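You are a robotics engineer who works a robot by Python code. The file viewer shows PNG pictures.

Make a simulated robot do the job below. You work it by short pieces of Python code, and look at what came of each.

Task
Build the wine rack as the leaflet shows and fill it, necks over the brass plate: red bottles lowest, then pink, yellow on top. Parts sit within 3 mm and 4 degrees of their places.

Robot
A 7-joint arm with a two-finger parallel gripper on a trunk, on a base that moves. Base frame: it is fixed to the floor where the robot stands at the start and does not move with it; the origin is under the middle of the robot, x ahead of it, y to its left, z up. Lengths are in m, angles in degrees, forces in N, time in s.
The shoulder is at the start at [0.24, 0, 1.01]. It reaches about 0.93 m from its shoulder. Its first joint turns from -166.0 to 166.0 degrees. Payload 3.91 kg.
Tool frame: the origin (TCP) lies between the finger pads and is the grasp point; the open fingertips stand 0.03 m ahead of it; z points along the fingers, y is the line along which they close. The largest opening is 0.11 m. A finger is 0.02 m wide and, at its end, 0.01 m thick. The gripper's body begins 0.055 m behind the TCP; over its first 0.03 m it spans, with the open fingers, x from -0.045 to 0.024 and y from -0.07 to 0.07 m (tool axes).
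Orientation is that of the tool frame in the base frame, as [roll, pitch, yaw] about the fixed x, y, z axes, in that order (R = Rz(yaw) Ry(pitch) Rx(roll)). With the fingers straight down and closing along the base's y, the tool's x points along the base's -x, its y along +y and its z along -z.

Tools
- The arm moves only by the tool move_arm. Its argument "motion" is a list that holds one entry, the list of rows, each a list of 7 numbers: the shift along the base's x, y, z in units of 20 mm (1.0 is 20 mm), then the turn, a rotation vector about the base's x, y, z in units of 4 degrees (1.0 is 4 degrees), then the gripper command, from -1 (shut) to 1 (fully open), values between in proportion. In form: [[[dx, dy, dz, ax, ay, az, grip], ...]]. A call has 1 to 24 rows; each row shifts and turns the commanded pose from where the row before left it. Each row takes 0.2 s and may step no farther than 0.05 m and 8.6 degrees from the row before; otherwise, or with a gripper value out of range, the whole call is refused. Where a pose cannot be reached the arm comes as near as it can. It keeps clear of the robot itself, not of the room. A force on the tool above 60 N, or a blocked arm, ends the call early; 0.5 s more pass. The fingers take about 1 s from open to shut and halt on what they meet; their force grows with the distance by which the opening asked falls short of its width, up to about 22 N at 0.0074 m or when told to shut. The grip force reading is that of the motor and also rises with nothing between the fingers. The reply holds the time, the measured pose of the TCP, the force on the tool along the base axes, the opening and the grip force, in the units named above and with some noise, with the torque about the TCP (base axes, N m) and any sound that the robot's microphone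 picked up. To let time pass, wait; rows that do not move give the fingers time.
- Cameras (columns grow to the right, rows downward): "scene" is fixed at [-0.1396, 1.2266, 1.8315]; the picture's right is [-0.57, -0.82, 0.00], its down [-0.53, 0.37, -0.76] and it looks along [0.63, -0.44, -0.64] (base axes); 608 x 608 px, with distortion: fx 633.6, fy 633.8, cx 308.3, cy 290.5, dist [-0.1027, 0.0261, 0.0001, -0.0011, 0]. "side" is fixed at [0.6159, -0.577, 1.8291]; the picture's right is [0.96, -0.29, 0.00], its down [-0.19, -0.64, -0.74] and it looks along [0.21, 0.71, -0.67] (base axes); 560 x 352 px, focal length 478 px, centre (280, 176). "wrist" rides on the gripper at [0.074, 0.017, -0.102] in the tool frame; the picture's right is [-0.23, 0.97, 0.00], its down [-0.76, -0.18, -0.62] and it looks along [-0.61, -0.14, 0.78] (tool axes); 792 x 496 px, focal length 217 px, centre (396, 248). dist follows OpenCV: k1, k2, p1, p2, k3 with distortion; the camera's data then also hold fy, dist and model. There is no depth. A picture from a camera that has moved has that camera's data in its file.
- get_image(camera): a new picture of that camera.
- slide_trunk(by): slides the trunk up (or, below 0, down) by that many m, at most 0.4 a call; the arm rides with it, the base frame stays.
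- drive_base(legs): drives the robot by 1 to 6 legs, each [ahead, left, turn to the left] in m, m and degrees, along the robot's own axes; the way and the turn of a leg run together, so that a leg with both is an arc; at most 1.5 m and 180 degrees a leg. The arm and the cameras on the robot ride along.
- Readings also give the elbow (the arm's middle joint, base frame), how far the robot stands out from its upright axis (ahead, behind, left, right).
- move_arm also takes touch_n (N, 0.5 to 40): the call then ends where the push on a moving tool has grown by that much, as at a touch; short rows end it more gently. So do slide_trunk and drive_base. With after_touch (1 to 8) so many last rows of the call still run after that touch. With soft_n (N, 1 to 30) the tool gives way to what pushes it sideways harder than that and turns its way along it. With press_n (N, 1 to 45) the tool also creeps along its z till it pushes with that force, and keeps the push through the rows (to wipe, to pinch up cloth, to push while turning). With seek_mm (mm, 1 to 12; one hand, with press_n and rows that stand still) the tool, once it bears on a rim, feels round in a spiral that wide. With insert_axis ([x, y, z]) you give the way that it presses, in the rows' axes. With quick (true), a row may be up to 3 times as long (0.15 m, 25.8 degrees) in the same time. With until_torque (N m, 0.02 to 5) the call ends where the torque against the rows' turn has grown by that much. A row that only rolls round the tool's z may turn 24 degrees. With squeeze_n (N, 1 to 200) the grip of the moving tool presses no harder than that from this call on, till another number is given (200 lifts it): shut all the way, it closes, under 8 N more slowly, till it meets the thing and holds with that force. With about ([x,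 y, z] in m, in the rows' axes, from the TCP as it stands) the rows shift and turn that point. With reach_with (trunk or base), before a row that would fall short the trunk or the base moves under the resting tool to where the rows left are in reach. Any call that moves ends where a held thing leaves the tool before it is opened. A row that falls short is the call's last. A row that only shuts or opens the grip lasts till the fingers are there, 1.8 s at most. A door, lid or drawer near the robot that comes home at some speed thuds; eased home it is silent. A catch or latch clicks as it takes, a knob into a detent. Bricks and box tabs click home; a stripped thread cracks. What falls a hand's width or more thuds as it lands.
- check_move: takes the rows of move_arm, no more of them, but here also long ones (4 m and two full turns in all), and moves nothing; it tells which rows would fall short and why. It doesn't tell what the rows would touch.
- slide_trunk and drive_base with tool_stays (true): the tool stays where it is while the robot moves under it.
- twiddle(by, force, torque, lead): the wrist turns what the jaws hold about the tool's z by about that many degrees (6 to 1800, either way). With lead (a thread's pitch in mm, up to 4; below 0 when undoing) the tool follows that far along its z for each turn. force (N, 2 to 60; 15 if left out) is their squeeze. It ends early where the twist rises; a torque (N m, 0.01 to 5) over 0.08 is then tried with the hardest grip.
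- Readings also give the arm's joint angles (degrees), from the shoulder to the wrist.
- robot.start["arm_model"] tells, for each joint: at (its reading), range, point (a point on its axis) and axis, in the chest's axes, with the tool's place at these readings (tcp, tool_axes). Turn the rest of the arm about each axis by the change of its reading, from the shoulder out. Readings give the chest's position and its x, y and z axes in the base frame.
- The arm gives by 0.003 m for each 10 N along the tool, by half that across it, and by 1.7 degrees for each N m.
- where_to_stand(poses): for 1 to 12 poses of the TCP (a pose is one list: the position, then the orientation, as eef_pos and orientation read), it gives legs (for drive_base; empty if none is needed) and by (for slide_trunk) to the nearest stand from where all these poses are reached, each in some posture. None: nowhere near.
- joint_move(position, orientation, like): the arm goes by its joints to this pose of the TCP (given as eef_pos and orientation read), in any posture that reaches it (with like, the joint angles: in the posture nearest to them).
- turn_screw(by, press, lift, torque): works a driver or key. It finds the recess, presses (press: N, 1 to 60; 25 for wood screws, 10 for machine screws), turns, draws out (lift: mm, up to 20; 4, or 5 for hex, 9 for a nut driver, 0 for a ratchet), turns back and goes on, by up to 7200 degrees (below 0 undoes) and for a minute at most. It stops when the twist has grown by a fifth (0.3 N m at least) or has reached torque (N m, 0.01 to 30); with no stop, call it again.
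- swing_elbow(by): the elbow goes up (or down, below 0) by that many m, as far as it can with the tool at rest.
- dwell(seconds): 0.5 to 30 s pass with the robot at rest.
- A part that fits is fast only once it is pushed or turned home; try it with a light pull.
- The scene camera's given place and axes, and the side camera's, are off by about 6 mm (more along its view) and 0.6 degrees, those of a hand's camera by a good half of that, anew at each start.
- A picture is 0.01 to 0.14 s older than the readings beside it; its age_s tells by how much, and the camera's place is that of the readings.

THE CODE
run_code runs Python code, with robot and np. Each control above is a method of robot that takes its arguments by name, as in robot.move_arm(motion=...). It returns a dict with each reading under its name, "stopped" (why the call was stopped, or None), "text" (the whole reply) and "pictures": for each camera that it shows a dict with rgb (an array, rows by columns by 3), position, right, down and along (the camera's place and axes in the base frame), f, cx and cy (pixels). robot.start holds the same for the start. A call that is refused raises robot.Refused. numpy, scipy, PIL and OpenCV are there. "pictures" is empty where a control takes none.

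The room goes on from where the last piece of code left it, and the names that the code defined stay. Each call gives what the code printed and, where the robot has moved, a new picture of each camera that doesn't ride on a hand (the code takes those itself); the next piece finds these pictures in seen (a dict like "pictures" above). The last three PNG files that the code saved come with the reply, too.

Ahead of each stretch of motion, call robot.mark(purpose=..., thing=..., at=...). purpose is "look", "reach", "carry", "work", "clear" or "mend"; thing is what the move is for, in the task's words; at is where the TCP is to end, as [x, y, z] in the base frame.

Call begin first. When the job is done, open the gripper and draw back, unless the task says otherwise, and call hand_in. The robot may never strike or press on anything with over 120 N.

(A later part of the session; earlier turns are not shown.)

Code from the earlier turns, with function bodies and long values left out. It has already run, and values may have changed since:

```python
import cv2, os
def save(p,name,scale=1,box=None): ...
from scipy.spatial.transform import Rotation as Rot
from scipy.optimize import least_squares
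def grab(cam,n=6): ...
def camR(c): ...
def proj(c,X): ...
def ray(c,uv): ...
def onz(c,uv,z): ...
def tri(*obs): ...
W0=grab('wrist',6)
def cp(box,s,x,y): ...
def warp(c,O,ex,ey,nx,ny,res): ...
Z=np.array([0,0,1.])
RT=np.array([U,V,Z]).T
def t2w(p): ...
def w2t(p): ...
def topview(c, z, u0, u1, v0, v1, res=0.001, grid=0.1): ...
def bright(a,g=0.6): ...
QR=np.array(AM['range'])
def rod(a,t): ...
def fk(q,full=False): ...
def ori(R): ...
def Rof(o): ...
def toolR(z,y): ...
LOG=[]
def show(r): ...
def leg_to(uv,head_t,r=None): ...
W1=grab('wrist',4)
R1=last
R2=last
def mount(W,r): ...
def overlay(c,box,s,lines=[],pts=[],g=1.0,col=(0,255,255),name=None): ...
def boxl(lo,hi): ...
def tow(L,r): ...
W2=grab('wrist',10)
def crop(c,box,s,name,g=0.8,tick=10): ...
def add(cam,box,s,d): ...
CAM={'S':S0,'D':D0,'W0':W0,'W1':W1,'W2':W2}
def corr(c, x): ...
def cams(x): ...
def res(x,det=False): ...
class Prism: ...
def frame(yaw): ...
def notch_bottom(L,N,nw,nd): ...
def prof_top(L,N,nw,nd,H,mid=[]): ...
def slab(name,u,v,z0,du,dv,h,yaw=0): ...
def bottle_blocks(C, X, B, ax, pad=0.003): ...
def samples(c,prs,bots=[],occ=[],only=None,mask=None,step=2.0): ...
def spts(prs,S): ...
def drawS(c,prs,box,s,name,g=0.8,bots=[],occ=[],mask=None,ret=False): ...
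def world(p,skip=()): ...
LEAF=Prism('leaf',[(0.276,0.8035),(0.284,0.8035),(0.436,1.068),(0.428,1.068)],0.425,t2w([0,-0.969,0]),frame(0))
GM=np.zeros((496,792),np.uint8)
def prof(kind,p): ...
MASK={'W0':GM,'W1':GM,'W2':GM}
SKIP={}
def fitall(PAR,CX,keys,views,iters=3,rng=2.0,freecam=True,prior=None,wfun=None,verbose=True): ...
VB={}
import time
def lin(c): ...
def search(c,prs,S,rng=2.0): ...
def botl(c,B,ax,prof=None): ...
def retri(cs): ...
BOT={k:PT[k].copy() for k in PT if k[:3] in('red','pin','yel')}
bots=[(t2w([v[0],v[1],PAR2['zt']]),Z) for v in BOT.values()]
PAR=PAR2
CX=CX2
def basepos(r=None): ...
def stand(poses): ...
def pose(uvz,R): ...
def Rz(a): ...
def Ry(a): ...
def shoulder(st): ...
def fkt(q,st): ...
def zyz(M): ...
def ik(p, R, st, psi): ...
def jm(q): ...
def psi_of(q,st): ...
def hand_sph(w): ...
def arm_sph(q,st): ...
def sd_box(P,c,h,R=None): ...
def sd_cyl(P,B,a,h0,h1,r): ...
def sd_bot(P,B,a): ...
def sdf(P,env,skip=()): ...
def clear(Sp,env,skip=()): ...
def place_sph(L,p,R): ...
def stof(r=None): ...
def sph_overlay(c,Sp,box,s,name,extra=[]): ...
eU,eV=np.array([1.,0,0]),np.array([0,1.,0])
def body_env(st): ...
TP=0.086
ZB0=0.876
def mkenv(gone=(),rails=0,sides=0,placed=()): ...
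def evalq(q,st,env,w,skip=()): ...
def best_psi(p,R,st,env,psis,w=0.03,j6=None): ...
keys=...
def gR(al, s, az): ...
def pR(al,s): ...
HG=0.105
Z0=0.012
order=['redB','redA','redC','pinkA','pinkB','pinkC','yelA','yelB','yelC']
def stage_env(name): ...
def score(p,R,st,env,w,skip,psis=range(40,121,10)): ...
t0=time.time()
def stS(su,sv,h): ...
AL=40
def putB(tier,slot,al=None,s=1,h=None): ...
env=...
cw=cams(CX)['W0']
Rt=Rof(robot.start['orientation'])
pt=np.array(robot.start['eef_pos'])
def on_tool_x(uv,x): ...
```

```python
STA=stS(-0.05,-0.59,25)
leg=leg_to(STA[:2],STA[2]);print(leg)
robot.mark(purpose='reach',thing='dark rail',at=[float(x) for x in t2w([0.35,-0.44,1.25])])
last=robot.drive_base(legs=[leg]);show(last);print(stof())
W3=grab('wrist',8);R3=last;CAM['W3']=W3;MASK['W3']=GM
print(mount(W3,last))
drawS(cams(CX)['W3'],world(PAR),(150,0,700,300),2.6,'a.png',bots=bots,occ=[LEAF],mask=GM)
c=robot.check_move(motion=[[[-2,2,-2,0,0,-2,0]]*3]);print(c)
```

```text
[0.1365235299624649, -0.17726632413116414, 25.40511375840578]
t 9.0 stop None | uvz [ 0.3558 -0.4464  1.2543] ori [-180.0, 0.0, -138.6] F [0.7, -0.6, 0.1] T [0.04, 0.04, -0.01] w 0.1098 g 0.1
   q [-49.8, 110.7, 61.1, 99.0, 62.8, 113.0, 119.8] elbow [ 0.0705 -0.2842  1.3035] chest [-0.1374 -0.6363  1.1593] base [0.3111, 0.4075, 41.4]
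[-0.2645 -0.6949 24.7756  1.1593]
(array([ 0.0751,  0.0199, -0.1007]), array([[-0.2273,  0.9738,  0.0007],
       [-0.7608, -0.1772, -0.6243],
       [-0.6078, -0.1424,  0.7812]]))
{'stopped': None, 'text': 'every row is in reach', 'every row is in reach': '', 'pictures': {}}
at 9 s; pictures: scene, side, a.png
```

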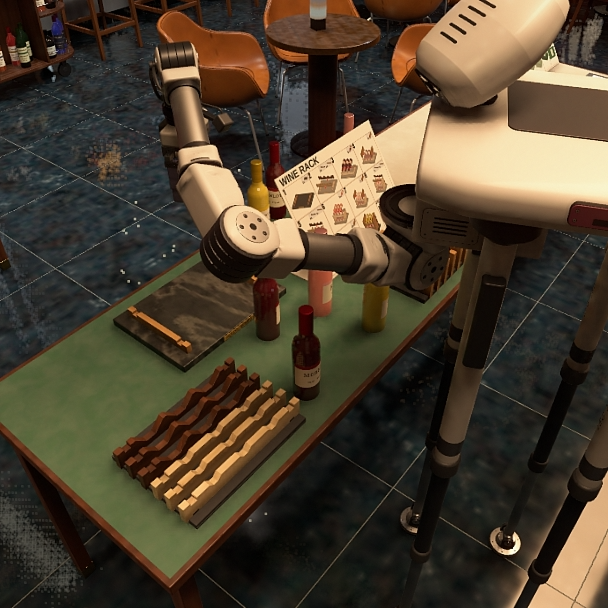

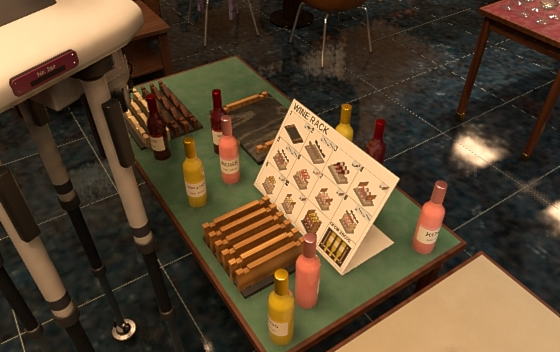

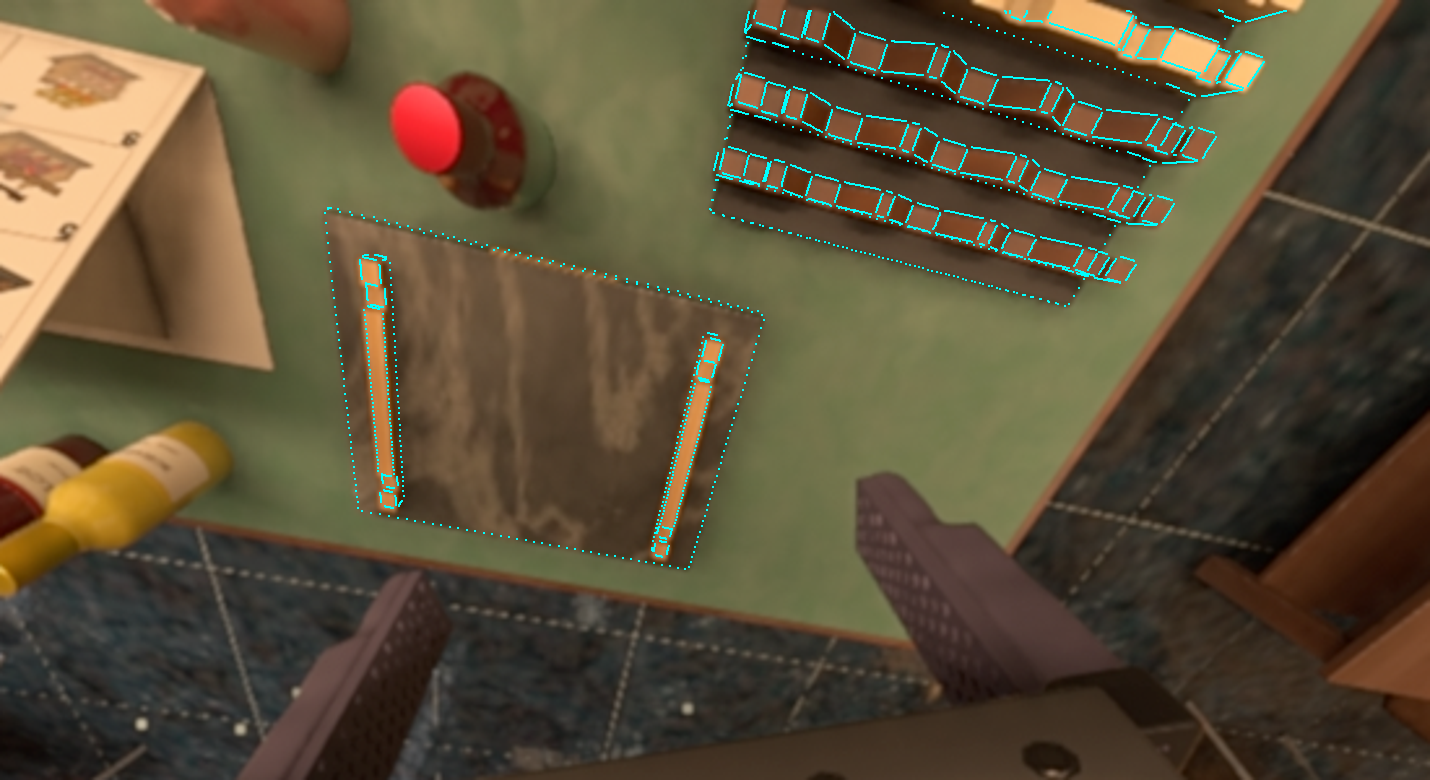

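```python
PAR,CX=fitall(PAR,CX,list(PAR.keys()),['S','D','W0','W1','W2','W3'],iters=2,rng=1.5)
MP=np.array([0.0742,0.0173,-0.1018])
r_=np.array([-0.2279,0.9737,0]);r_/=np.linalg.norm(r_);a_=np.array([-0.6075,-0.1422,0.7815]);a_-=r_*(a_@r_);a_/=np.linalg.norm(a_);MR=np.array([r_,np.cross(a_,r_),a_])
src_mv='''
MS=[]
def toolpose(W):
    R=camR(W).T@MR;return w2t(W['position']-R@MP),RT.T@R
def now():
    W=robot.get_image(camera='wrist')['pictures']['wrist'];return toolpose(W)
def rv(R): return Rot.from_matrix(R).as_rotvec()
def gcmd(w): return float(np.clip(w/0.055-1,-1,1))
GW=0.11
def path(p0,R0,w0,wps,smooth=0.4):
    # wps: (p,R,width,speed m/s[,turn deg/s]); returns poses every 0.2 s, corners blended
    dt=0.02;P=[np.array(p0,float)];Q=[Rot.from_matrix(R0).as_quat()];Wd=[w0];pp,Rp,wp=P[0],R0,w0
    for wpt in wps:
        p,R,w,v=wpt[:4];om=wpt[4] if len(wpt)>4 else 40;p=np.array(p,float);R=Rp if R is None else R;w=wp if w is None else w
        d=rv(R@Rp.T);T=max(np.linalg.norm(p-pp)/v,np.degrees(np.linalg.norm(d))/om,dt);n=int(np.ceil(T/dt))
        for i in range(1,n+1):
            P.append(pp+(p-pp)*i/n);q=(Rot.from_rotvec(d*i/n)*Rot.from_matrix(Rp)).as_quat();Q.append(q*np.sign(q@Q[-1]));Wd.append(wp+(w-wp)*i/n)
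        pp,Rp,wp=p,R,w
    A=np.c_[np.array(P),np.array(Q),np.array(Wd)];m=max(1,int(smooth/dt))
    A=np.r_[np.repeat(A[:1],m-1,0),A,np.repeat(A[-1:],m-1,0)];A=np.stack([np.convolve(A[:,i],np.ones(m)/m,'valid') for i in range(8)],1)
    n=int(np.ceil((len(A)-1)/10));ts=np.linspace(0,len(A)-1,n+1);B=np.stack([np.interp(ts,np.arange(len(A)),A[:,i]) for i in range(8)],1)
    return [(b[:3],Rot.from_quat(b[3:7]).as_matrix(),b[7]) for b in B]
def rows(ps):
    return [[float(x) for x in np.r_[RT@(b[0]-a[0])/0.02,np.degrees(RT@rv(b[1]@a[1].T))/4,gcmd(b[2])]] for a,b in zip(ps[:-1],ps[1:])]
def follow(q,p,R,st,psi):
    qs=ik(p,R,st,psi)
    if not qs: return None
    qs=[q+(x-q+180)%360-180 for x in qs];return min(qs,key=lambda x:np.abs(x-q).sum())
def simulate(ps,q,st,psi=None,sub=2):
    # least joint motion (psi None) or a given swivel
    out=[np.array(q,float)];cur=psi_of(q,st);q=out[0]
    for i,(a,b) in enumerate(zip(ps[:-1],ps[1:])):
        for k in range(1,sub+1):
            p=a[0]+(b[0]-a[0])*k/sub;R=Rot.from_rotvec(rv(b[1]@a[1].T)*k/sub).as_matrix()@a[1]
            c=[]
            for d in (np.linspace(-6,6,13) if psi is None else [np.clip(psi-cur,-3,3)]):
                x=follow(q,p,R,st,cur+d)
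                if x is None: return out
                mg=np.minimum(x-QR[:,0],QR[:,1]-x)
                c.append((np.sum((x-q)**2)+5*np.sum(np.maximum(0,4-mg)**2),cur+d,x))
            _,cur,q=min(c,key=lambda z:z[0]);out.append(q)
    return out
def held_sph(kind,h=None,al=None,s=1):
    if kind=='rail': return np.array([(x,0,z,0.0075) for x in np.linspace(-0.153,0.153,22) for z in(h-0.0075,h-0.031)])
    if kind=='side': return np.array([(x,0,z,0.0075) for x in np.linspace(-0.095,0.095,14) for z in(h-0.0075,h-0.035,h-0.063)])
    a=np.array([s*np.cos(np.radians(al)),0,-np.sin(np.radians(al))]);c=np.array([0,0,Z0])
    L=[np.r_[c+a*(t-h),0.028] for t in np.linspace(0.028,0.145,8)]+[np.r_[c+a*(t-h),0.014] for t in np.linspace(0.17,0.222,5)]
    b=np.cross(a,[0,1,0]);L+=[np.r_[c+a*(0.008-h)+0.02*(np.cos(t)*b+np.sin(t)*np.array([0,1,0])),0.008] for t in np.arange(8)*np.pi/4]
    return np.array(L)
def check(ps,env,held=None,skip=(),hskip=(),psi=None,q=None,st=None,verbose=True):
    st=stof() if st is None else st;q=last['joint angles'] if q is None else q;qs=simulate(ps,q,st,psi);res={}
    def upd(k,c,i):
        if k not in res or c[0]<res[k][0]: res[k]=(c[0],c[1],i/2)
    for i,x in enumerate(qs):
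        A,p,R=arm_sph(x,st);H,n=hand_sph(max(ps[i//2][2],0.014));Hs=place_sph(H,p,R)
        upd('arm',clear(A,env),i);upd('hand',clear(Hs[:n],env),i);upd('fing',clear(Hs[n:],env,skip),i);upd('self',clear(np.r_[A[5:],Hs],body_env(st)),i)
        mg=np.minimum(x-QR[:,0],QR[:,1]-x);upd('joint',(round(mg.min(),1),int(mg.argmin())+1),i)
        if held is not None:
            B=place_sph(held,p,R);upd('held',clear(B,env,hskip),i);A2=A[:-3]
            upd('heldself',(round(min((np.linalg.norm(B[:,None,:3]-A2[None,:,:3],axis=2)-B[:,3:]-A2[None,:,3]).min(),clear(B,body_env(st))[0]),3),''),i)
    res['ok']=len(qs)==2*len(ps)-1;res['step']=round(np.abs(np.diff(qs,axis=0)).max()*2,1) if len(qs)>1 else 0
    if verbose: print(len(ps)-1,'rows',{k:(tuple(float(y) if not isinstance(y,str) else y for y in v) if isinstance(v,tuple) else v) for k,v in res.items()},'end',qs[-1].round(),'psi',round(psi_of(qs[-1],st)))
    return res,qs
def run(ps,**kw):
    global last,GW
    Rw=rows(ps);n=int(np.ceil(len(Rw)/24));k=int(np.ceil(len(Rw)/n))
    for i in range(0,len(Rw),k):
        last=robot.move_arm(motion=[Rw[i:i+k]],**kw);GW=ps[min(i+k,len(Rw))][2]
        LOG.append(last['joint angles'])
        if last['stopped'] or 'short' in last['text']: print(last['text']);break
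    return report(ps[-1])
def report(tgt=None):
    W=last['pictures'].get('wrist') or robot.get_image(camera='wrist')['pictures']['wrist'];p,R=toolpose(W);MS.append(np.r_[R.T@(w2t(last['eef_pos'])-p),np.degrees(rv(R.T@RT.T@Rof(last['orientation'])))])
    s='t %.1f at %s'%(last['time_s'],p)
    if tgt is not None: s+=' err mm %s deg %s'%(((p-tgt[0])*1000).round(1),np.degrees(rv(R@tgt[1].T)).round(2))
    print(s,'F',(RT.T@last['contact_force']).round(1),'T',(RT.T@last['ft_torque']).round(2),'w',last['gripper_width'],'g',last['grasp_force'],'stop',last['stopped'])
    print('    q',last['joint angles'],'psi',round(psi_of(last['joint angles'],stof())),'shz',last['chest position'][2],[l for l in last['text'].split('\\n') if 'sound' in l or 'heard' in l])
    return p,R
def mark(purpose,thing,p): robot.mark(purpose=purpose,thing=thing,at=[round(float(x),4) for x in t2w(p)])
def yawR(R,a): return Rz(np.radians(a))@R
'''
exec(src_mv)
RR=toolR(-Z,-eU);RS=toolR(-Z,-eV)
p0,R0=now();print(p0,w2t(last['eef_pos']))
ru5=PAR['lu']+5*PAR['lp']
ps=path(p0,R0,0.11,[([ru5,PAR['lv'],0.95],yawR(RR,PAR['lyaw']),0.024,0.22)])
env=mkenv();check(ps,env);check(ps,env,psi=70);print(robot.check_move(motion=[rows(ps)])['text'])
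```

```text
S 2477 med|e| 0.13; D 1094 med|e| 0.08; W0 1156 med|e| 0.13; W1 925 med|e| 0.17; W2 2139 med|e| 0.13; W3 1159 med|e| 0.16; 
t 0.0139(0.0), nw 0.0157(0.1), nd 0.0080(0.1), Ls 0.2038(0.2), Ns 0.1546(0.2), Hs 0.0711(0.4), Hu 0.0226(0.3), Lr 0.3192(0.3), Nr 0.2696(0.2), Hl 0.0392(0.3), Hd 0.0390(0.3), pitch 0.0799(0.1), wl 0.0297(0.3), fl 0.0102(0.3), dl 0.0098(0.3), wd 0.0708(0.3), fd 0.0222(0.3), dd 0.0243(0.3), zt 0.8034(1.4), zm 0.8125(1.4), zb 0.8221(1.4), ru 0.4603(0.5), rv -0.5114(0.3), ryaw 0.2876(0.1), bu 0.4607(0.5), bdu 0.2488(0.5), bdv 0.3477(0.5), su 0.1433(0.3), sv -0.8948(0.3), sp 0.0359(0.0), syaw 0.2428(0.0), lu 0.0707(0.3), lv -0.2463(0.2), lp 0.0359(0.0), lyaw 0.2618(0.0), msu 0.1444(1.0), msv -0.9845(0.5), msdu 0.2008(1.8), msdv 0.2352(0.8), mlu 0.1612(0.4), mlv -0.2464(0.6), mldu 0.2367(0.4), mldv 0.3111(1.1), nb 0.0045(0.7)
[[ -0.1702   0.0621  -0.025   -2.2127   4.3584 -11.1101]
 [  0.1715   0.0315   0.1272  -0.8853  -4.0013   4.0242]
 [  0.084   -0.2772   0.0747   2.7354   0.1543  -0.0478]]
[[0.0483 0.0401 0.0272 1.0606 1.6028 1.1393]
 [0.0528 0.0591 0.0512 1.4438 1.6377 1.9015]
 [0.0261 0.015  0.0111 0.2883 0.9516 1.1303]]
[ 0.3539 -0.4445  1.2532] [ 0.3558 -0.4464  1.2543]
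11 rows {'arm': (0.1325, 'redB', 0.0), 'hand': (0.151, 'rail5', 11.0), 'fing': (0.0682, 'rail5', 11.0), 'self': (0.1066, 'legs', 11.0), 'joint': (2.0, 6.0, 0.0), 'ok': True, 'step': np.float64(4.9)} end [-81.  90.  91. 113.  90.  89.  83.] psi 90
11 rows {'arm': (0.1325, 'redB', 0.0), 'hand': (0.151, 'rail5', 11.0), 'fing': (0.0682, 'rail5', 11.0), 'self': (0.0602, 'torso', 7.0), 'joint': (2.0, 6.0, 0.0), 'ok': True, 'step': np.float64(7.2)} end [-79. 106. 102. 113.  79.  73.  84.] psi 70
every row is in reach
at 9 s; pictures: scene, side
```

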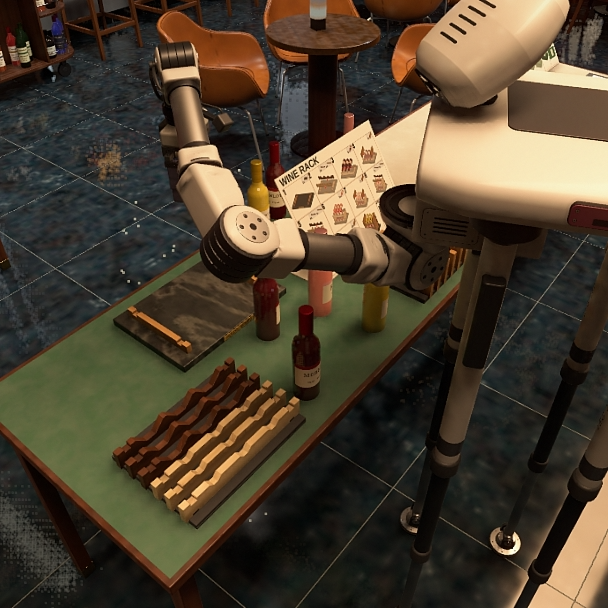

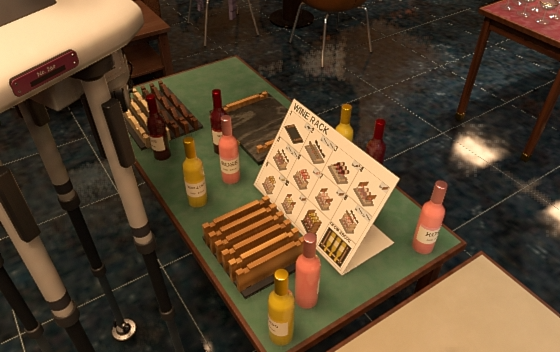

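```python
crop(W3,(270,200,340,290),12,'a.png',g=0.6)
crop(W3,(465,165,545,255),12,'b.png',g=0.6)
crop(W3,(170,250,650,400),3,'c.png',g=0.6,tick=20)
```

```text
at 9 s; pictures: a.png, b.png, c.png
```

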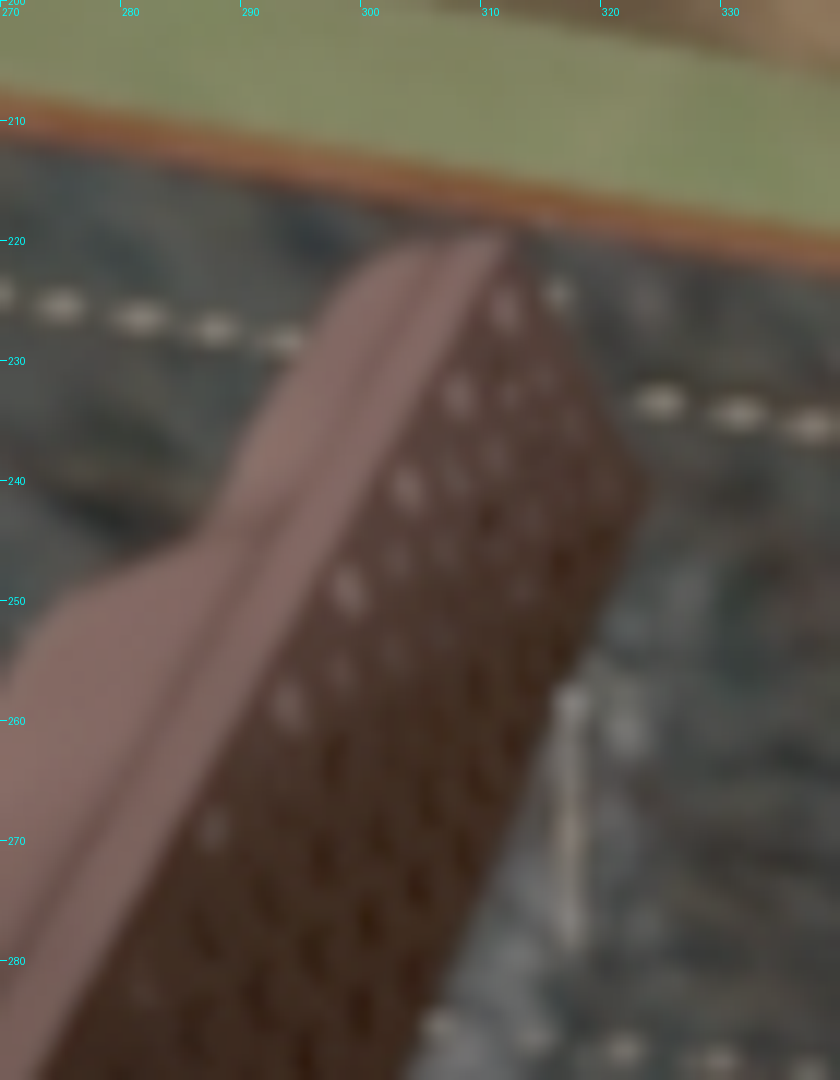

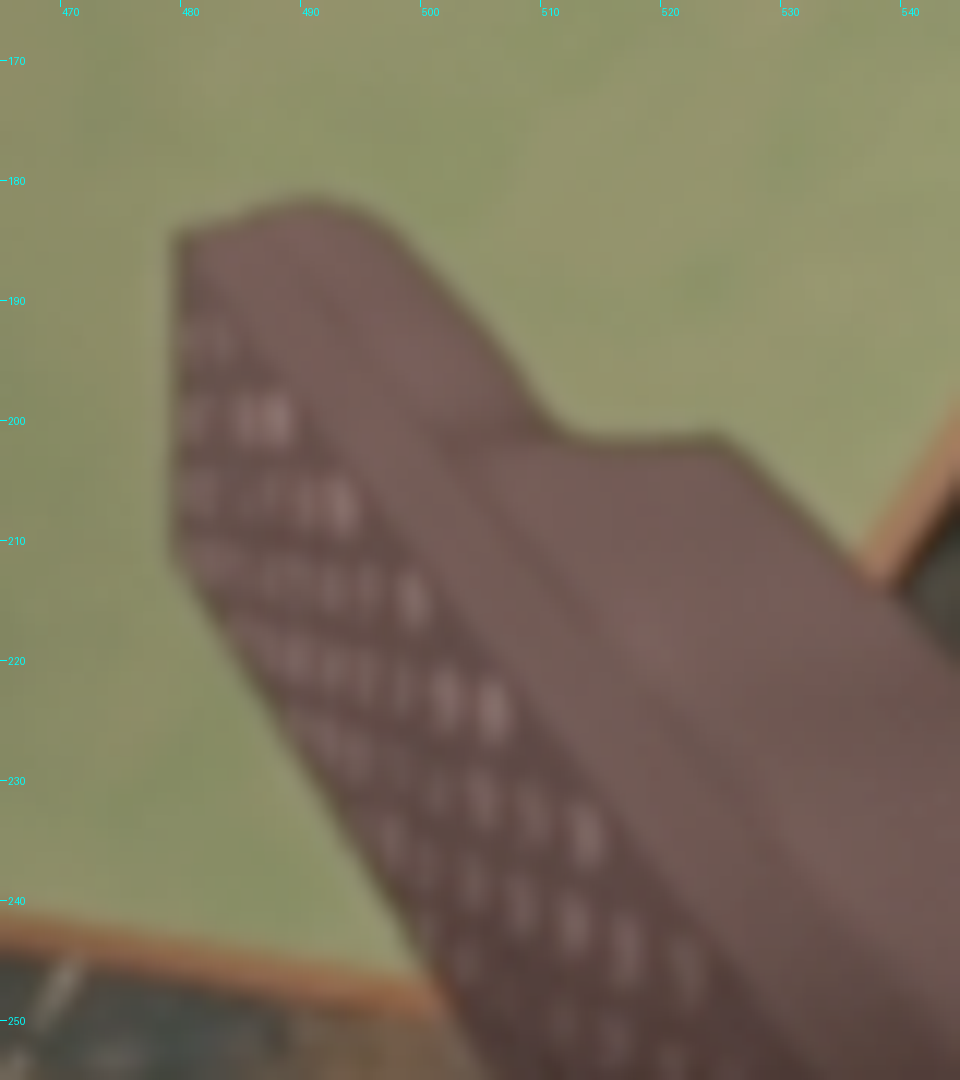

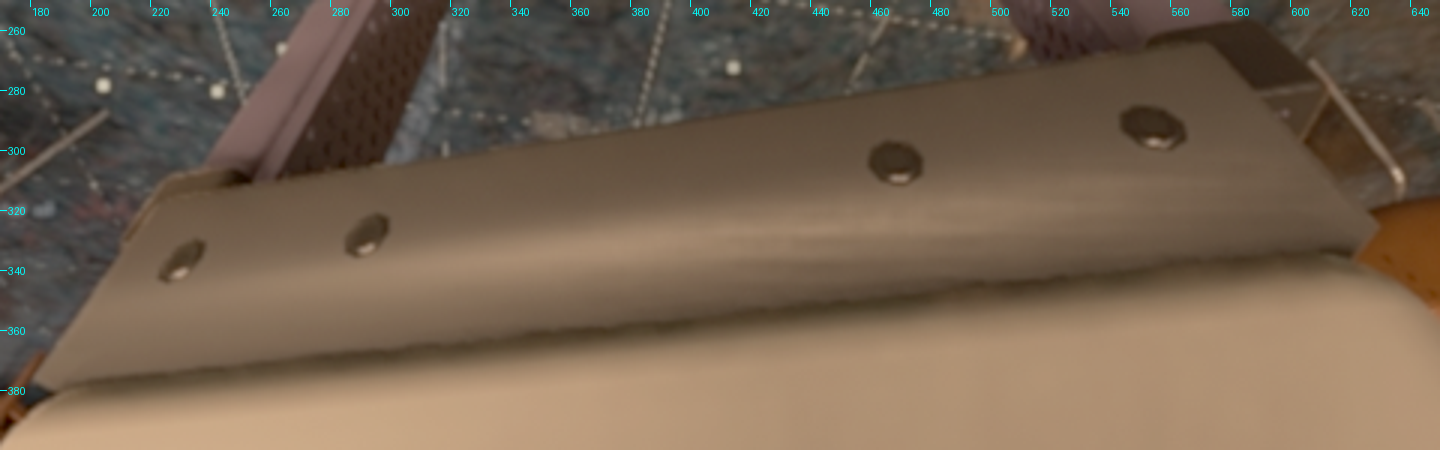

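```python
SYM=[(cp((270,200),12,514,232),cp((465,165),12,171,232)),(cp((270,200),12,655,485),cp((465,165),12,170,560)),
     (cp((170,250),3,182,261),cp((170,250),3,1153,127)),(cp((170,250),3,367,235),cp((170,250),3,895,162)),(cp((170,250),3,33,382),cp((170,250),3,1381,226))]
CT=dict(position=MP,right=MR[0],down=MR[1],along=MR[2],f=216.6,cx=396.,cy=248.)
def symres(x,show=False):
    c=corr(CT,x);m=dict(c)
    r=[];Xs=[]
    for a,b in SYM:
        A=np.zeros((3,3));bb=np.zeros(3);M_=np.diag([1,-1,1.])
        for o,d in((c['position'],ray(c,b)),(M_@c['position'],M_@ray(c,a))):
            M=np.eye(3)-np.outer(d,d);A+=M;bb+=M@o
        X=np.linalg.solve(A,bb);Xs.append(X);r+=list(proj(c,X)[0]-b)
    if show: print(np.array(Xs)*1000,np.round(r,2))
    return np.array(Xs),np.array(r)
def tipres(x):
    c=corr(CT,x[:6]);w,zt,hw=x[6:9]*1e-3;r=[]
    for (a,b),xx in zip(SYM[:2],(hw,-hw)): r+=list(proj(c,[xx,-w,zt])[0]-a)+list(proj(c,[xx,w,zt])[0]-b)
    for i,(a,b) in enumerate(SYM[2:]):
        X=x[9+3*i:12+3*i]*1e-3;r+=list(proj(c,X*[1,-1,1])[0]-a)+list(proj(c,X)[0]-b)
    return np.r_[np.array(r)/0.3,(x[:3]-[0.08,-0.23,0.03])/0.05,x[3:6]/3,(x[7]-30)/1,(x[8]-10)/0.5,(x[9]-x[12])/0.1,(x[11]-x[14])/0.1,(x[9]-24)/1]
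s=least_squares(tipres,np.r_[np.zeros(6),55,30,10,24,45,-60,24,23,-60,24,55,-70])
print(s.x,np.round(s.fun,1),np.sqrt(np.diag(np.linalg.inv(s.jac.T@s.jac))))
```

```text
[  0.0733  -0.2696   0.032    0.1359  -0.1015  -0.4981  57.1661  30.0362   9.8283  23.9386  46.8397 -66.6623  23.9656  25.6693 -66.6427  23.4268  56.2723
 -77.0043] [ 0.2  0.5  0.1 -0.5  0.5  2.5 -0.6 -2.2 -0.2  0.4 -0.2 -0.5  0.2  0.3  0.1 -0.1 -0.2 -1.6  0.1  1.2 -0.1 -0.8  0.   0.  -0.  -0.2  0.  -0.3 -0.3 -0.2 -0.1] [0.0492 0.0452 0.0323 0.1624 0.6647 2.5753 1.0098 0.9767 0.1976 0.5202 0.9306 1.7351 0.5236 0.5139 1.7354 0.5231 1.1039 1.8916]
at 9 s; pictures: none, as the robot has not moved
```

```python
def corrW(c,x):
    # x: shift (mm, table axes) and turn (deg, table axes, about the camera)
    d=dict(c);d['position']=c['position']+RT@np.array(x[:3])*1e-3;Rm=Rot.from_rotvec(RT@np.radians(x[3:6])).as_matrix()
    for k in('right','down','along'): d[k]=Rm@c[k]
    return d
CP=dict(zip(['%s%d'%(a,i) for a in 'SDM' for i in range(6)],CX))
CP['M3']=0.14
def camof(v,cp_=None):
    cp_=CP if cp_ is None else cp_;g=lambda a:[cp_.get('%s%d'%(a,i),0.) for i in range(6)]
    if v[0] in 'SD': return corr(CAM[v],g(v[0]))
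    return corrW(corr(CAM[v],g('M')),g(v+'_'))
def fit2(keys,ckeys,views,iters=2,rng=1.5,wfun=None,P=None,C=None,verbose=True,sdp=0.002):
    # ckeys: {name:(prior mean, prior sd)}
    P=dict(PAR if P is None else P);C=dict(CP if C is None else C);wfun=wfun or (lambda p,v:world(p,SKIP.get(v,())));ck=list(ckeys);nk=len(keys)
    sc=np.array([0.2 if 'yaw' in k or k[:2] in('sy','ly') or k[-1]=='A' else 0.001 for k in keys]);p0=np.array([P.get(k,0) for k in keys])
    cm=np.array([ckeys[k][0] for k in ck]);csd=np.array([ckeys[k][1] for k in ck])
    for it in range(iters):
        data={}
        for v in views:
            c=camof(v,C);Wd=wfun(P,v);S=samples(c,Wd,VB.get(v,bots),[LEAF]+OCC.get(v,[]),mask=MASK.get(v),only=ONLY.get(v))
            if len(S): 
                d=search(c,Wd,S,rng=rng if it<iters-1 else min(rng,1.25))
                if len(d[0]): data[v]=d
        def f(x,det=False):
            p=dict(P);p.update(zip(keys,x[:nk]*sc));cc=dict(C);cc.update(zip(ck,x[nk:]));r=[]
            for v,(S,uv,n,w) in data.items():
                X,_=spts(wfun(p,v),S);e=((proj(camof(v,cc),X)-uv)*n).sum(1);r.append(e*w/0.3)
                if det: print(v,len(e),'%.2f'%np.median(np.abs(e)),end='; ')
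            r.append(2*(x[:nk]-p0/sc)/(sdp*1000));r.append(2*(x[nk:]-cm)/csd)
            return np.concatenate(r)
        x=np.r_[np.array([P.get(k,0) for k in keys])/sc,[C.get(k,0.) for k in ck]]
        for k in range(2 if len(x)<30 else 1):
            r=f(x);J=np.stack([(f(x+np.eye(len(x))[i]*0.01)-r)/0.01 for i in range(len(x))],1);dx=np.zeros(len(x))
            for _ in range(15):
                e=r+J@dx;w=1/(1+e**2);w[-len(x):]=1;Hs=J.T@(J*w[:,None]);dx=-np.linalg.solve(Hs,J.T@(w*r))
            x=x+dx
        P.update(zip(keys,x[:nk]*sc));C.update(zip(ck,x[nk:]))
    sd=np.sqrt(np.diag(np.linalg.inv(Hs)))*2
    if verbose:
        f(x,True);print()
        if nk: print(', '.join('%s %.4f(%.2f)'%(k,P[k],s*(sc[i]*(1000 if sc[i]<.01 else 1))) for i,(k,s) in enumerate(zip(keys,sd))))
        if ck: print(', '.join('%s %.2f(%.2f)'%(k,C[k],s) for k,s in zip(ck,sd[nk:])))
    return P,C
OCC={};ONLY={}
def pri(a,sds,m=None): return {'%s%d'%(a,i):(0. if m is None else m[i],s) for i,s in enumerate(sds) if s}
FIX={**pri('S',[.4]*3+[4,4,7]),**pri('D',[.4]*3+[4,4,7]),**pri('M',[.25,.25,.25,.25,.8,2.5],[0,0,0,.14,0,0])}
ck=dict(FIX)
for v in('W0','W1','W2','W3'): ck.update(pri(v+'_',[2,2,1,.05,.05,.1]))
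PAR3,CP3=fit2(list(PAR.keys()),ck,['S','D','W0','W1','W2','W3'],iters=3,rng=2)
for W,r in((W0,robot.start),(W1,R1),(W2,R2),(W3,R3)):
    p,R=toolpose(W);st=stof(r);print((w2t(r['eef_pos'])-p)*1000,np.degrees(rv(RT.T@Rof(r['orientation'])@R.T)),'fk',(fkt(r['joint angles'],st)[0]-p)*1000,'odo',(w2t(list(r['robot x, y, heading'][:2])+[0])[:2]-st[:2])*1000,r['robot x, y, heading'][2]-16.6-st[2])
```

```text
S 2416 0.12; D 1076 0.08; W0 1156 0.13; W1 920 0.11; W2 2150 0.11; W3 1169 0.15; 
t 0.0139(0.04), nw 0.0158(0.14), nd 0.0080(0.09), Ls 0.2038(0.31), Ns 0.1547(0.26), Hs 0.0715(0.36), Hu 0.0225(0.31), Lr 0.3193(0.48), Nr 0.2695(0.38), Hl 0.0395(0.28), Hd 0.0395(0.30), pitch 0.0799(0.14), wl 0.0297(0.29), fl 0.0102(0.34), dl 0.0098(0.27), wd 0.0708(0.32), fd 0.0222(0.34), dd 0.0244(0.27), zt 0.8041(1.01), zm 0.8122(0.98), zb 0.8223(0.99), ru 0.4605(0.83), rv -0.5127(0.85), ryaw 0.2557(0.09), bu 0.4609(0.85), bdu 0.2489(0.55), bdv 0.3480(0.66), su 0.1431(0.80), sv -0.8965(0.73), sp 0.0359(0.05), syaw 0.2470(0.08), lu 0.0710(0.87), lv -0.2476(0.88), lp 0.0359(0.05), lyaw 0.2269(0.08), msu 0.1442(1.06), msv -0.9849(1.07), msdu 0.2010(1.49), msdv 0.2354(1.64), mlu 0.1613(0.87), mlv -0.2466(1.01), mldu 0.2372(0.52), mldv 0.3125(1.10), nb 0.0047(0.65)
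S0 -0.14(0.05), S1 0.04(0.07), S2 -0.03(0.06), S3 -2.03(1.82), S4 2.69(1.53), S5 -11.13(2.01), D0 0.14(0.06), D1 0.00(0.08), D2 0.13(0.08), D3 -0.79(2.02), D4 -2.47(1.65), D5 2.91(2.49), M0 0.21(0.05), M1 -0.29(0.06), M2 0.02(0.07), M3 0.19(0.25), M4 -0.27(0.69), M5 0.00(1.20), W0_0 0.82(1.02), W0_1 0.62(1.04), W0_2 0.02(0.60), W0_3 -0.01(0.04), W0_4 0.01(0.04), W0_5 0.02(0.06), W1_0 0.23(1.05), W1_1 1.07(1.06), W1_2 -0.72(0.67), W1_3 0.00(0.04), W1_4 -0.00(0.04), W1_5 0.03(0.06), W2_0 -0.34(0.92), W2_1 0.78(0.78), W2_2 0.80(0.57), W2_3 -0.00(0.04), W2_4 -0.03(0.04), W2_5 0.00(0.05), W3_0 -1.02(1.03), W3_1 0.63(0.92), W3_2 -0.37(0.59), W3_3 0.01(0.04), W3_4 0.02(0.05), W3_5 -0.02(0.06)
[ 0.6985 -1.0801  0.2797] [-0.0106  0.0491  0.0284] fk [ 1.1833 -0.9845  0.443 ] odo [0.5446 0.7768] 0.1999999999999993
[ 0.4424 -0.3391 -0.2123] [0.0482 0.0086 0.0408] fk [-0.2645 -1.9824 -0.949 ] odo [0.6773 1.572 ] 0.1999999999999993
[ 0.6036 -0.7504  1.6308] [-0.0806 -0.1053 -0.0341] fk [ 0.0163 -1.2559  0.9009] odo [-2.6281 -0.212 ] -0.09488624159422177
[ 1.88   -1.9098  1.0642] [ 0.0324  0.0341 -0.0329] fk [ 0.2174 -2.3213 -0.0657] odo [-3.1968  3.0817] 0.024350834029949198
at 9 s; pictures: none, as the robot has not moved
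```

```python
PAR,CP=PAR3,CP3
p0,R0=now();ru5=PAR['lu']+5*PAR['lp']
tgt=np.array([ru5,PAR['lv'],0.95])
ps=path(p0,R0,0.11,[(tgt,yawR(RR,PAR['lyaw']),0.024,0.22)])
mark('reach','dark rail',[ru5,PAR['lv'],0.846])
run(ps);print(last['pictures'].keys(),MS[-1]*[1000,1000,1000,1,1,1])
def gmask(w,held=None):
    m=np.zeros((496,792),np.uint8)
    cv2.fillPoly(m,[np.array([(0,496),(60,496),(176,380),(208,322),(224,302),(575,256),(632,322),(700,390),(792,470),(792,496)])],1)
    c=corr(CT,[CP['M%d'%i] for i in range(6)])
    for sg in(-1,1):
        for lo,hi in(((-.0105,w/2+0.001,0.0),(.0105,w/2+.0115,.031)),((-.0105,w/2+0.001,-.06),(.0105,w/2+.018,.005))):
            X=np.concatenate(boxl(lo,hi))*[1,sg,1];cv2.fillConvexPoly(m,cv2.convexHull(proj(c,X).astype(np.int32)),1)
    return cv2.dilate(m,np.ones((7,7),np.uint8))
def snap(name,n=4):
    W=grab('wrist',n);CAM[name]=W;MASK[name]=gmask(last['gripper_width']);return W
W=snap('W4')
drawS(camof('W4'),world(PAR),(0,0,792,330),1.9,'a.png',bots=bots,occ=[LEAF],mask=MASK['W4'])
```

```text
t 12.0 at [ 0.2502 -0.2481  0.95  ] err mm [-0.4 -0.5  0. ] deg [-0.02  0.13  0.06] F [ 0.1 -0.8  0.6] T [-0.01 -0.02  0.  ] w 0.0292 g 0.0 stop None
    q [-80.9, 95.1, 93.9, 113.3, 86.8, 84.7, 82.4] psi 84 shz 1.1586 []
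dict_keys([]) [ 1.2139  0.5612  0.3371 -0.0689 -0.0195 -0.0114]
at 12 s; pictures: scene, side, a.png
```

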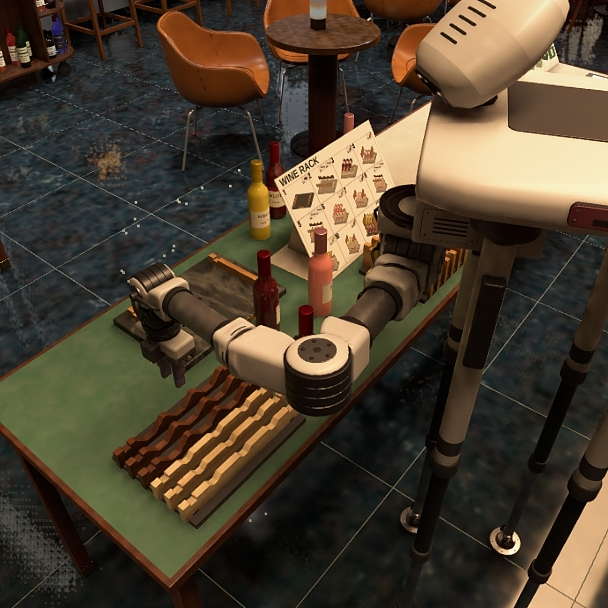

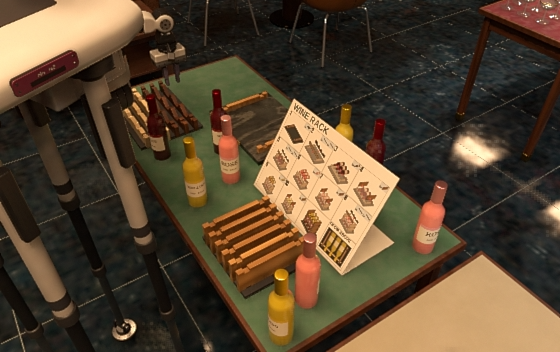

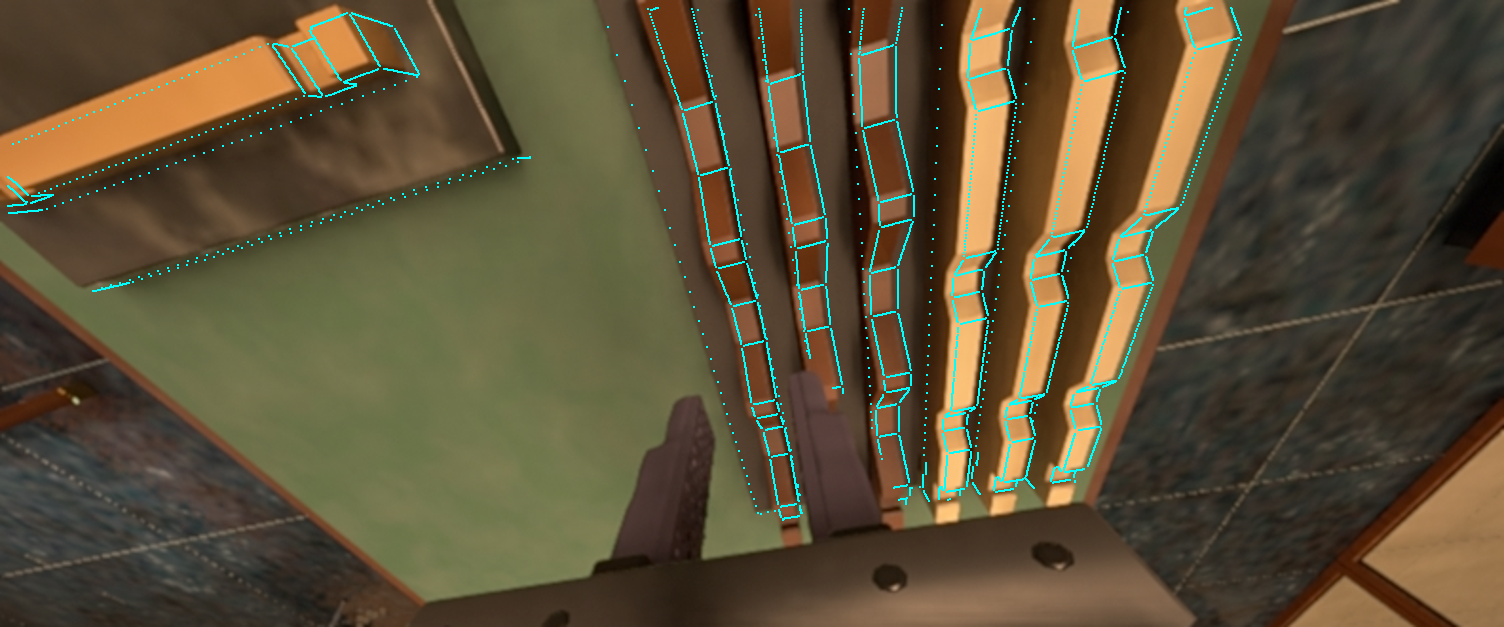

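```python
FIX={**pri('S',[.4]*3+[4,4,7]),**pri('D',[.4]*3+[4,4,7]),**pri('M',[.25,.25,.25,.3,1.0,6],[0,0,0,.14,0,0])}
P_,C_=fit2([],pri('W4_',[5,5,5]),['W4'],iters=4,rng=6)
ck=dict(FIX)
for v in('W0','W1','W2','W3','W4'): ck.update(pri(v+'_',[.5,.5,.5,.03,.03,.03]))
PAR4,CP4=fit2(list(PAR.keys()),ck,['S','D','W0','W1','W2','W3','W4'],iters=3,rng=1.5,C=C_,sdp=0.005)
drawS(camof('W4',CP4),world(PAR4),(0,0,792,330),1.9,'a.png',bots=bots,occ=[LEAF],mask=MASK['W4'])
crop(CAM['W4'],(320,185,470,305),9,'b.png',g=0.6)
```

```text
W4 2135 0.19; 
W4_0 -2.91(0.03), W4_1 2.18(0.03), W4_2 0.17(0.05)
S 2416 0.12; D 1067 0.09; W0 1156 0.13; W1 912 0.12; W2 2172 0.12; W3 1171 0.15; W4 2161 0.12; 
t 0.0139(0.03), nw 0.0160(0.12), nd 0.0080(0.08), Ls 0.2042(0.22), Ns 0.1550(0.20), Hs 0.0718(0.34), Hu 0.0224(0.32), Lr 0.3198(0.40), Nr 0.2698(0.27), Hl 0.0397(0.27), Hd 0.0398(0.29), pitch 0.0800(0.09), wl 0.0299(0.10), fl 0.0101(0.09), dl 0.0099(0.08), wd 0.0709(0.19), fd 0.0222(0.11), dd 0.0245(0.22), zt 0.8028(1.50), zm 0.8105(1.47), zb 0.8210(1.49), ru 0.4633(0.64), rv -0.5141(0.53), ryaw 0.1053(0.05), bu 0.4634(0.71), bdu 0.2494(0.53), bdv 0.3481(0.46), su 0.1447(0.57), sv -0.8978(0.39), sp 0.0360(0.03), syaw 0.1706(0.05), lu 0.0734(0.45), lv -0.2479(0.47), lp 0.0360(0.04), lyaw 0.1493(0.05), msu 0.1456(1.25), msv -0.9867(1.31), msdu 0.2012(2.21), msdv 0.2369(2.49), mlu 0.1636(0.51), mlv -0.2470(0.74), mldu 0.2374(0.46), mldv 0.3145(1.13), nb 0.0049(0.67)
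S0 -0.18(0.04), S1 -0.01(0.05), S2 -0.11(0.04), S3 -4.01(1.22), S4 3.35(1.49), S5 -10.62(1.33), D0 0.15(0.05), D1 -0.07(0.06), D2 0.09(0.06), D3 -0.15(1.68), D4 -1.48(1.66), D5 1.43(2.01), M0 0.22(0.03), M1 -0.26(0.04), M2 -0.02(0.04), M3 0.26(0.27), M4 0.28(0.82), M5 1.49(1.21), W0_0 0.27(0.38), W0_1 -0.11(0.36), W0_2 -0.12(0.35), W0_3 -0.01(0.03), W0_4 0.01(0.03), W0_5 -0.00(0.02), W1_0 -0.22(0.38), W1_1 0.27(0.36), W1_2 -0.41(0.39), W1_3 0.00(0.03), W1_4 0.01(0.03), W1_5 0.01(0.02), W2_0 0.30(0.35), W2_1 0.14(0.37), W2_2 0.82(0.30), W2_3 -0.00(0.02), W2_4 -0.02(0.03), W2_5 -0.02(0.02), W3_0 -0.09(0.36), W3_1 -0.46(0.36), W3_2 -0.13(0.33), W3_3 -0.01(0.03), W3_4 0.01(0.03), W3_5 -0.03(0.02), W4_0 -0.40(0.41), W4_1 0.11(0.44), W4_2 -0.12(0.32), W4_3 0.01(0.03), W4_4 0.02(0.03), W4_5 0.04(0.02)
at 12 s; pictures: a.png, b.png
```

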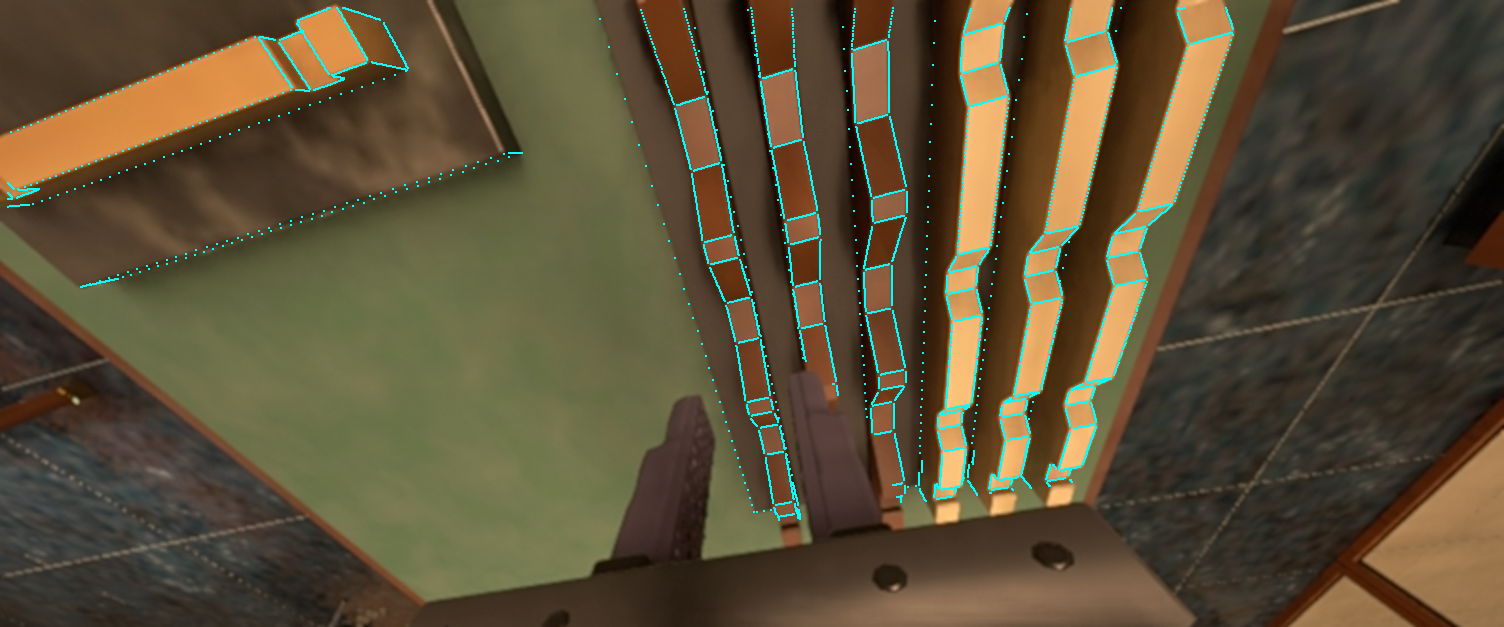

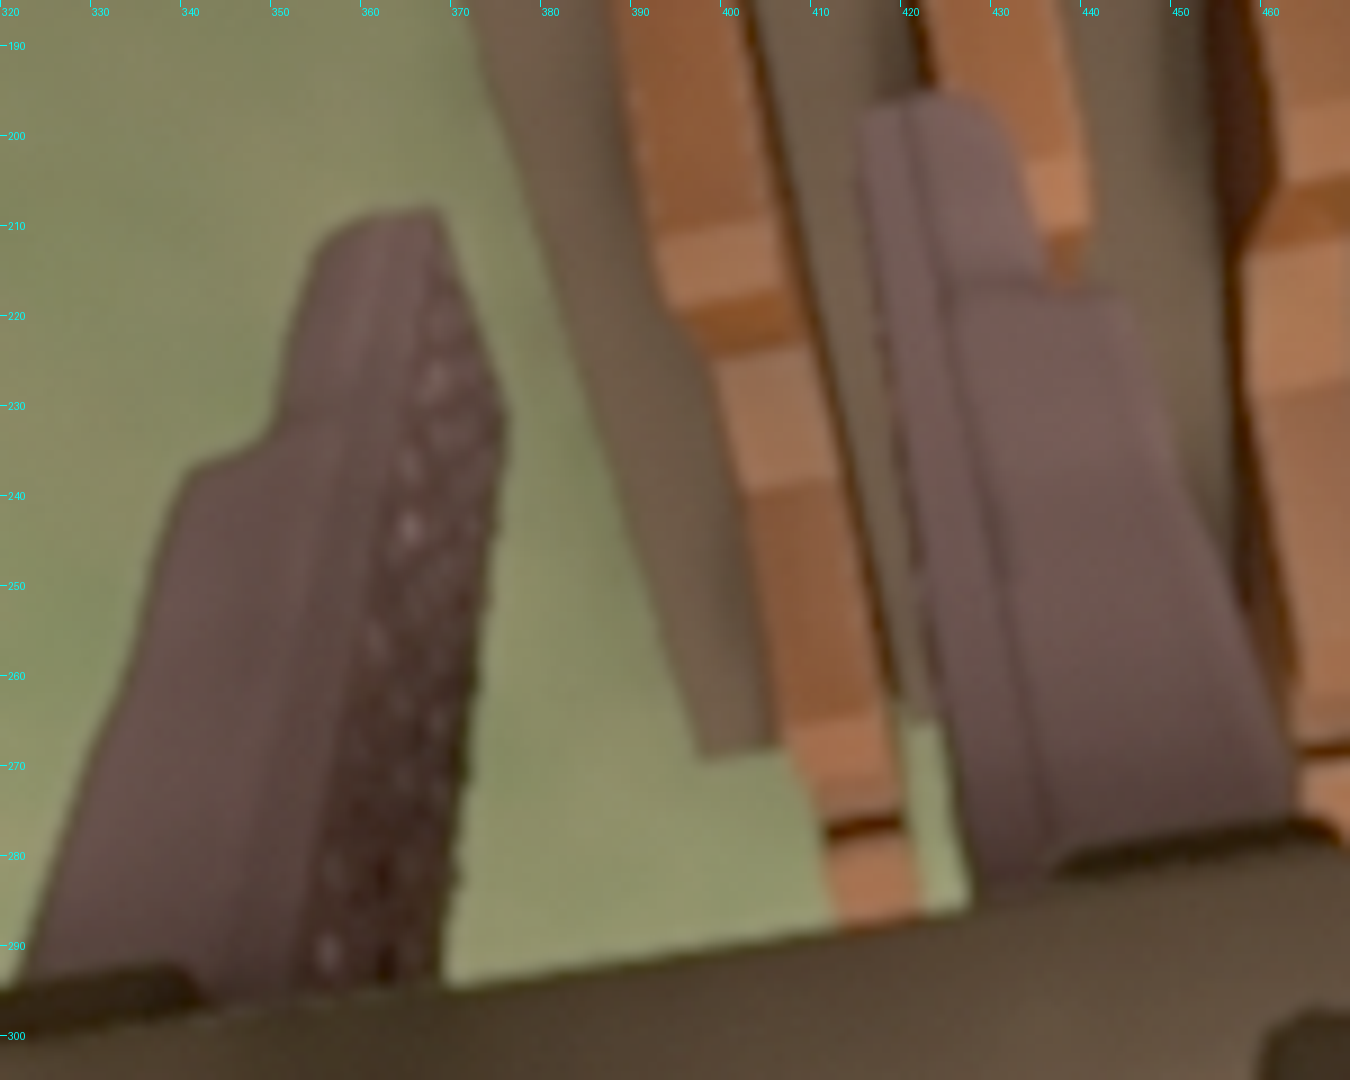

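```python
last=robot.dwell(seconds=0.5);report()
W=snap('W4',6)
PAR=dict(PAR4);CP=dict(CP4)
PAR.update(t=0.014,nw=0.016,nd=0.008,Ls=0.204,Ns=0.155,Lr=0.32,Nr=0.27,pitch=0.08,wl=0.03,fl=0.010,dl=0.010,lp=0.036,sp=0.036,Hl=0.04,Hd=0.04,Hs=0.072)
POSE=['zt','zm','zb','Hu','ru','rv','ryaw','bu','su','sv','syaw','lu','lv','lyaw']
ck=dict(FIX)
for v in('W0','W1','W2','W3','W4'): ck.update(pri(v+'_',[.5,.5,.5,.03,.03,.03]))
PAR,CP=fit2(POSE+['nb'],ck,['S','D','W0','W1','W2','W3','W4'],iters=4,rng=1.5,sdp=0.01)
crop(CAM['W4'],(320,185,470,305),9,'b.png',g=0.6)
```

```text
t 12.5 at [ 0.2503 -0.2481  0.95  ] F [0.9 0.2 0.4] T [-0.05  0.   -0.01] w 0.0243 g 0.1 stop None
    q [-80.9, 95.1, 93.9, 113.3, 86.8, 84.7, 82.5] psi 84 shz 1.1586 []
S 2421 0.13; D 1071 0.08; W0 1151 0.12; W1 915 0.11; W2 2189 0.11; W3 1175 0.15; W4 2159 0.13; 
zt 0.8019(1.48), zm 0.8094(1.45), zb 0.8201(1.50), Hu 0.0224(0.30), ru 0.4634(0.23), rv -0.5140(0.29), ryaw 0.1159(0.04), bu 0.4636(0.29), su 0.1447(0.24), sv -0.8979(0.24), syaw 0.1683(0.03), lu 0.0733(0.17), lv -0.2477(0.24), lyaw 0.1509(0.03), nb 0.0052(0.63)
S0 -0.16(0.04), S1 -0.00(0.04), S2 -0.10(0.03), S3 -3.95(0.88), S4 3.39(1.42), S5 -10.79(1.06), D0 0.16(0.05), D1 -0.06(0.06), D2 0.08(0.05), D3 0.35(1.42), D4 -1.08(1.65), D5 1.21(1.82), M0 0.20(0.03), M1 -0.26(0.02), M2 -0.01(0.03), M3 0.21(0.22), M4 0.09(0.87), M5 2.12(1.19), W0_0 0.19(0.31), W0_1 -0.27(0.29), W0_2 -0.14(0.31), W0_3 -0.01(0.03), W0_4 0.01(0.02), W0_5 -0.00(0.02), W1_0 -0.27(0.34), W1_1 0.12(0.31), W1_2 -0.37(0.36), W1_3 -0.00(0.03), W1_4 0.01(0.03), W1_5 0.01(0.02), W2_0 0.25(0.31), W2_1 0.25(0.29), W2_2 0.80(0.28), W2_3 -0.00(0.02), W2_4 -0.03(0.03), W2_5 -0.02(0.02), W3_0 -0.08(0.33), W3_1 -0.35(0.32), W3_2 -0.15(0.29), W3_3 -0.01(0.03), W3_4 0.01(0.03), W3_5 -0.03(0.02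), W4_0 -0.40(0.26), W4_1 0.07(0.35), W4_2 -0.14(0.25), W4_3 0.01(0.03), W4_4 0.03(0.02), W4_5 0.05(0.02)
at 13 s; pictures: scene, side, b.png
```

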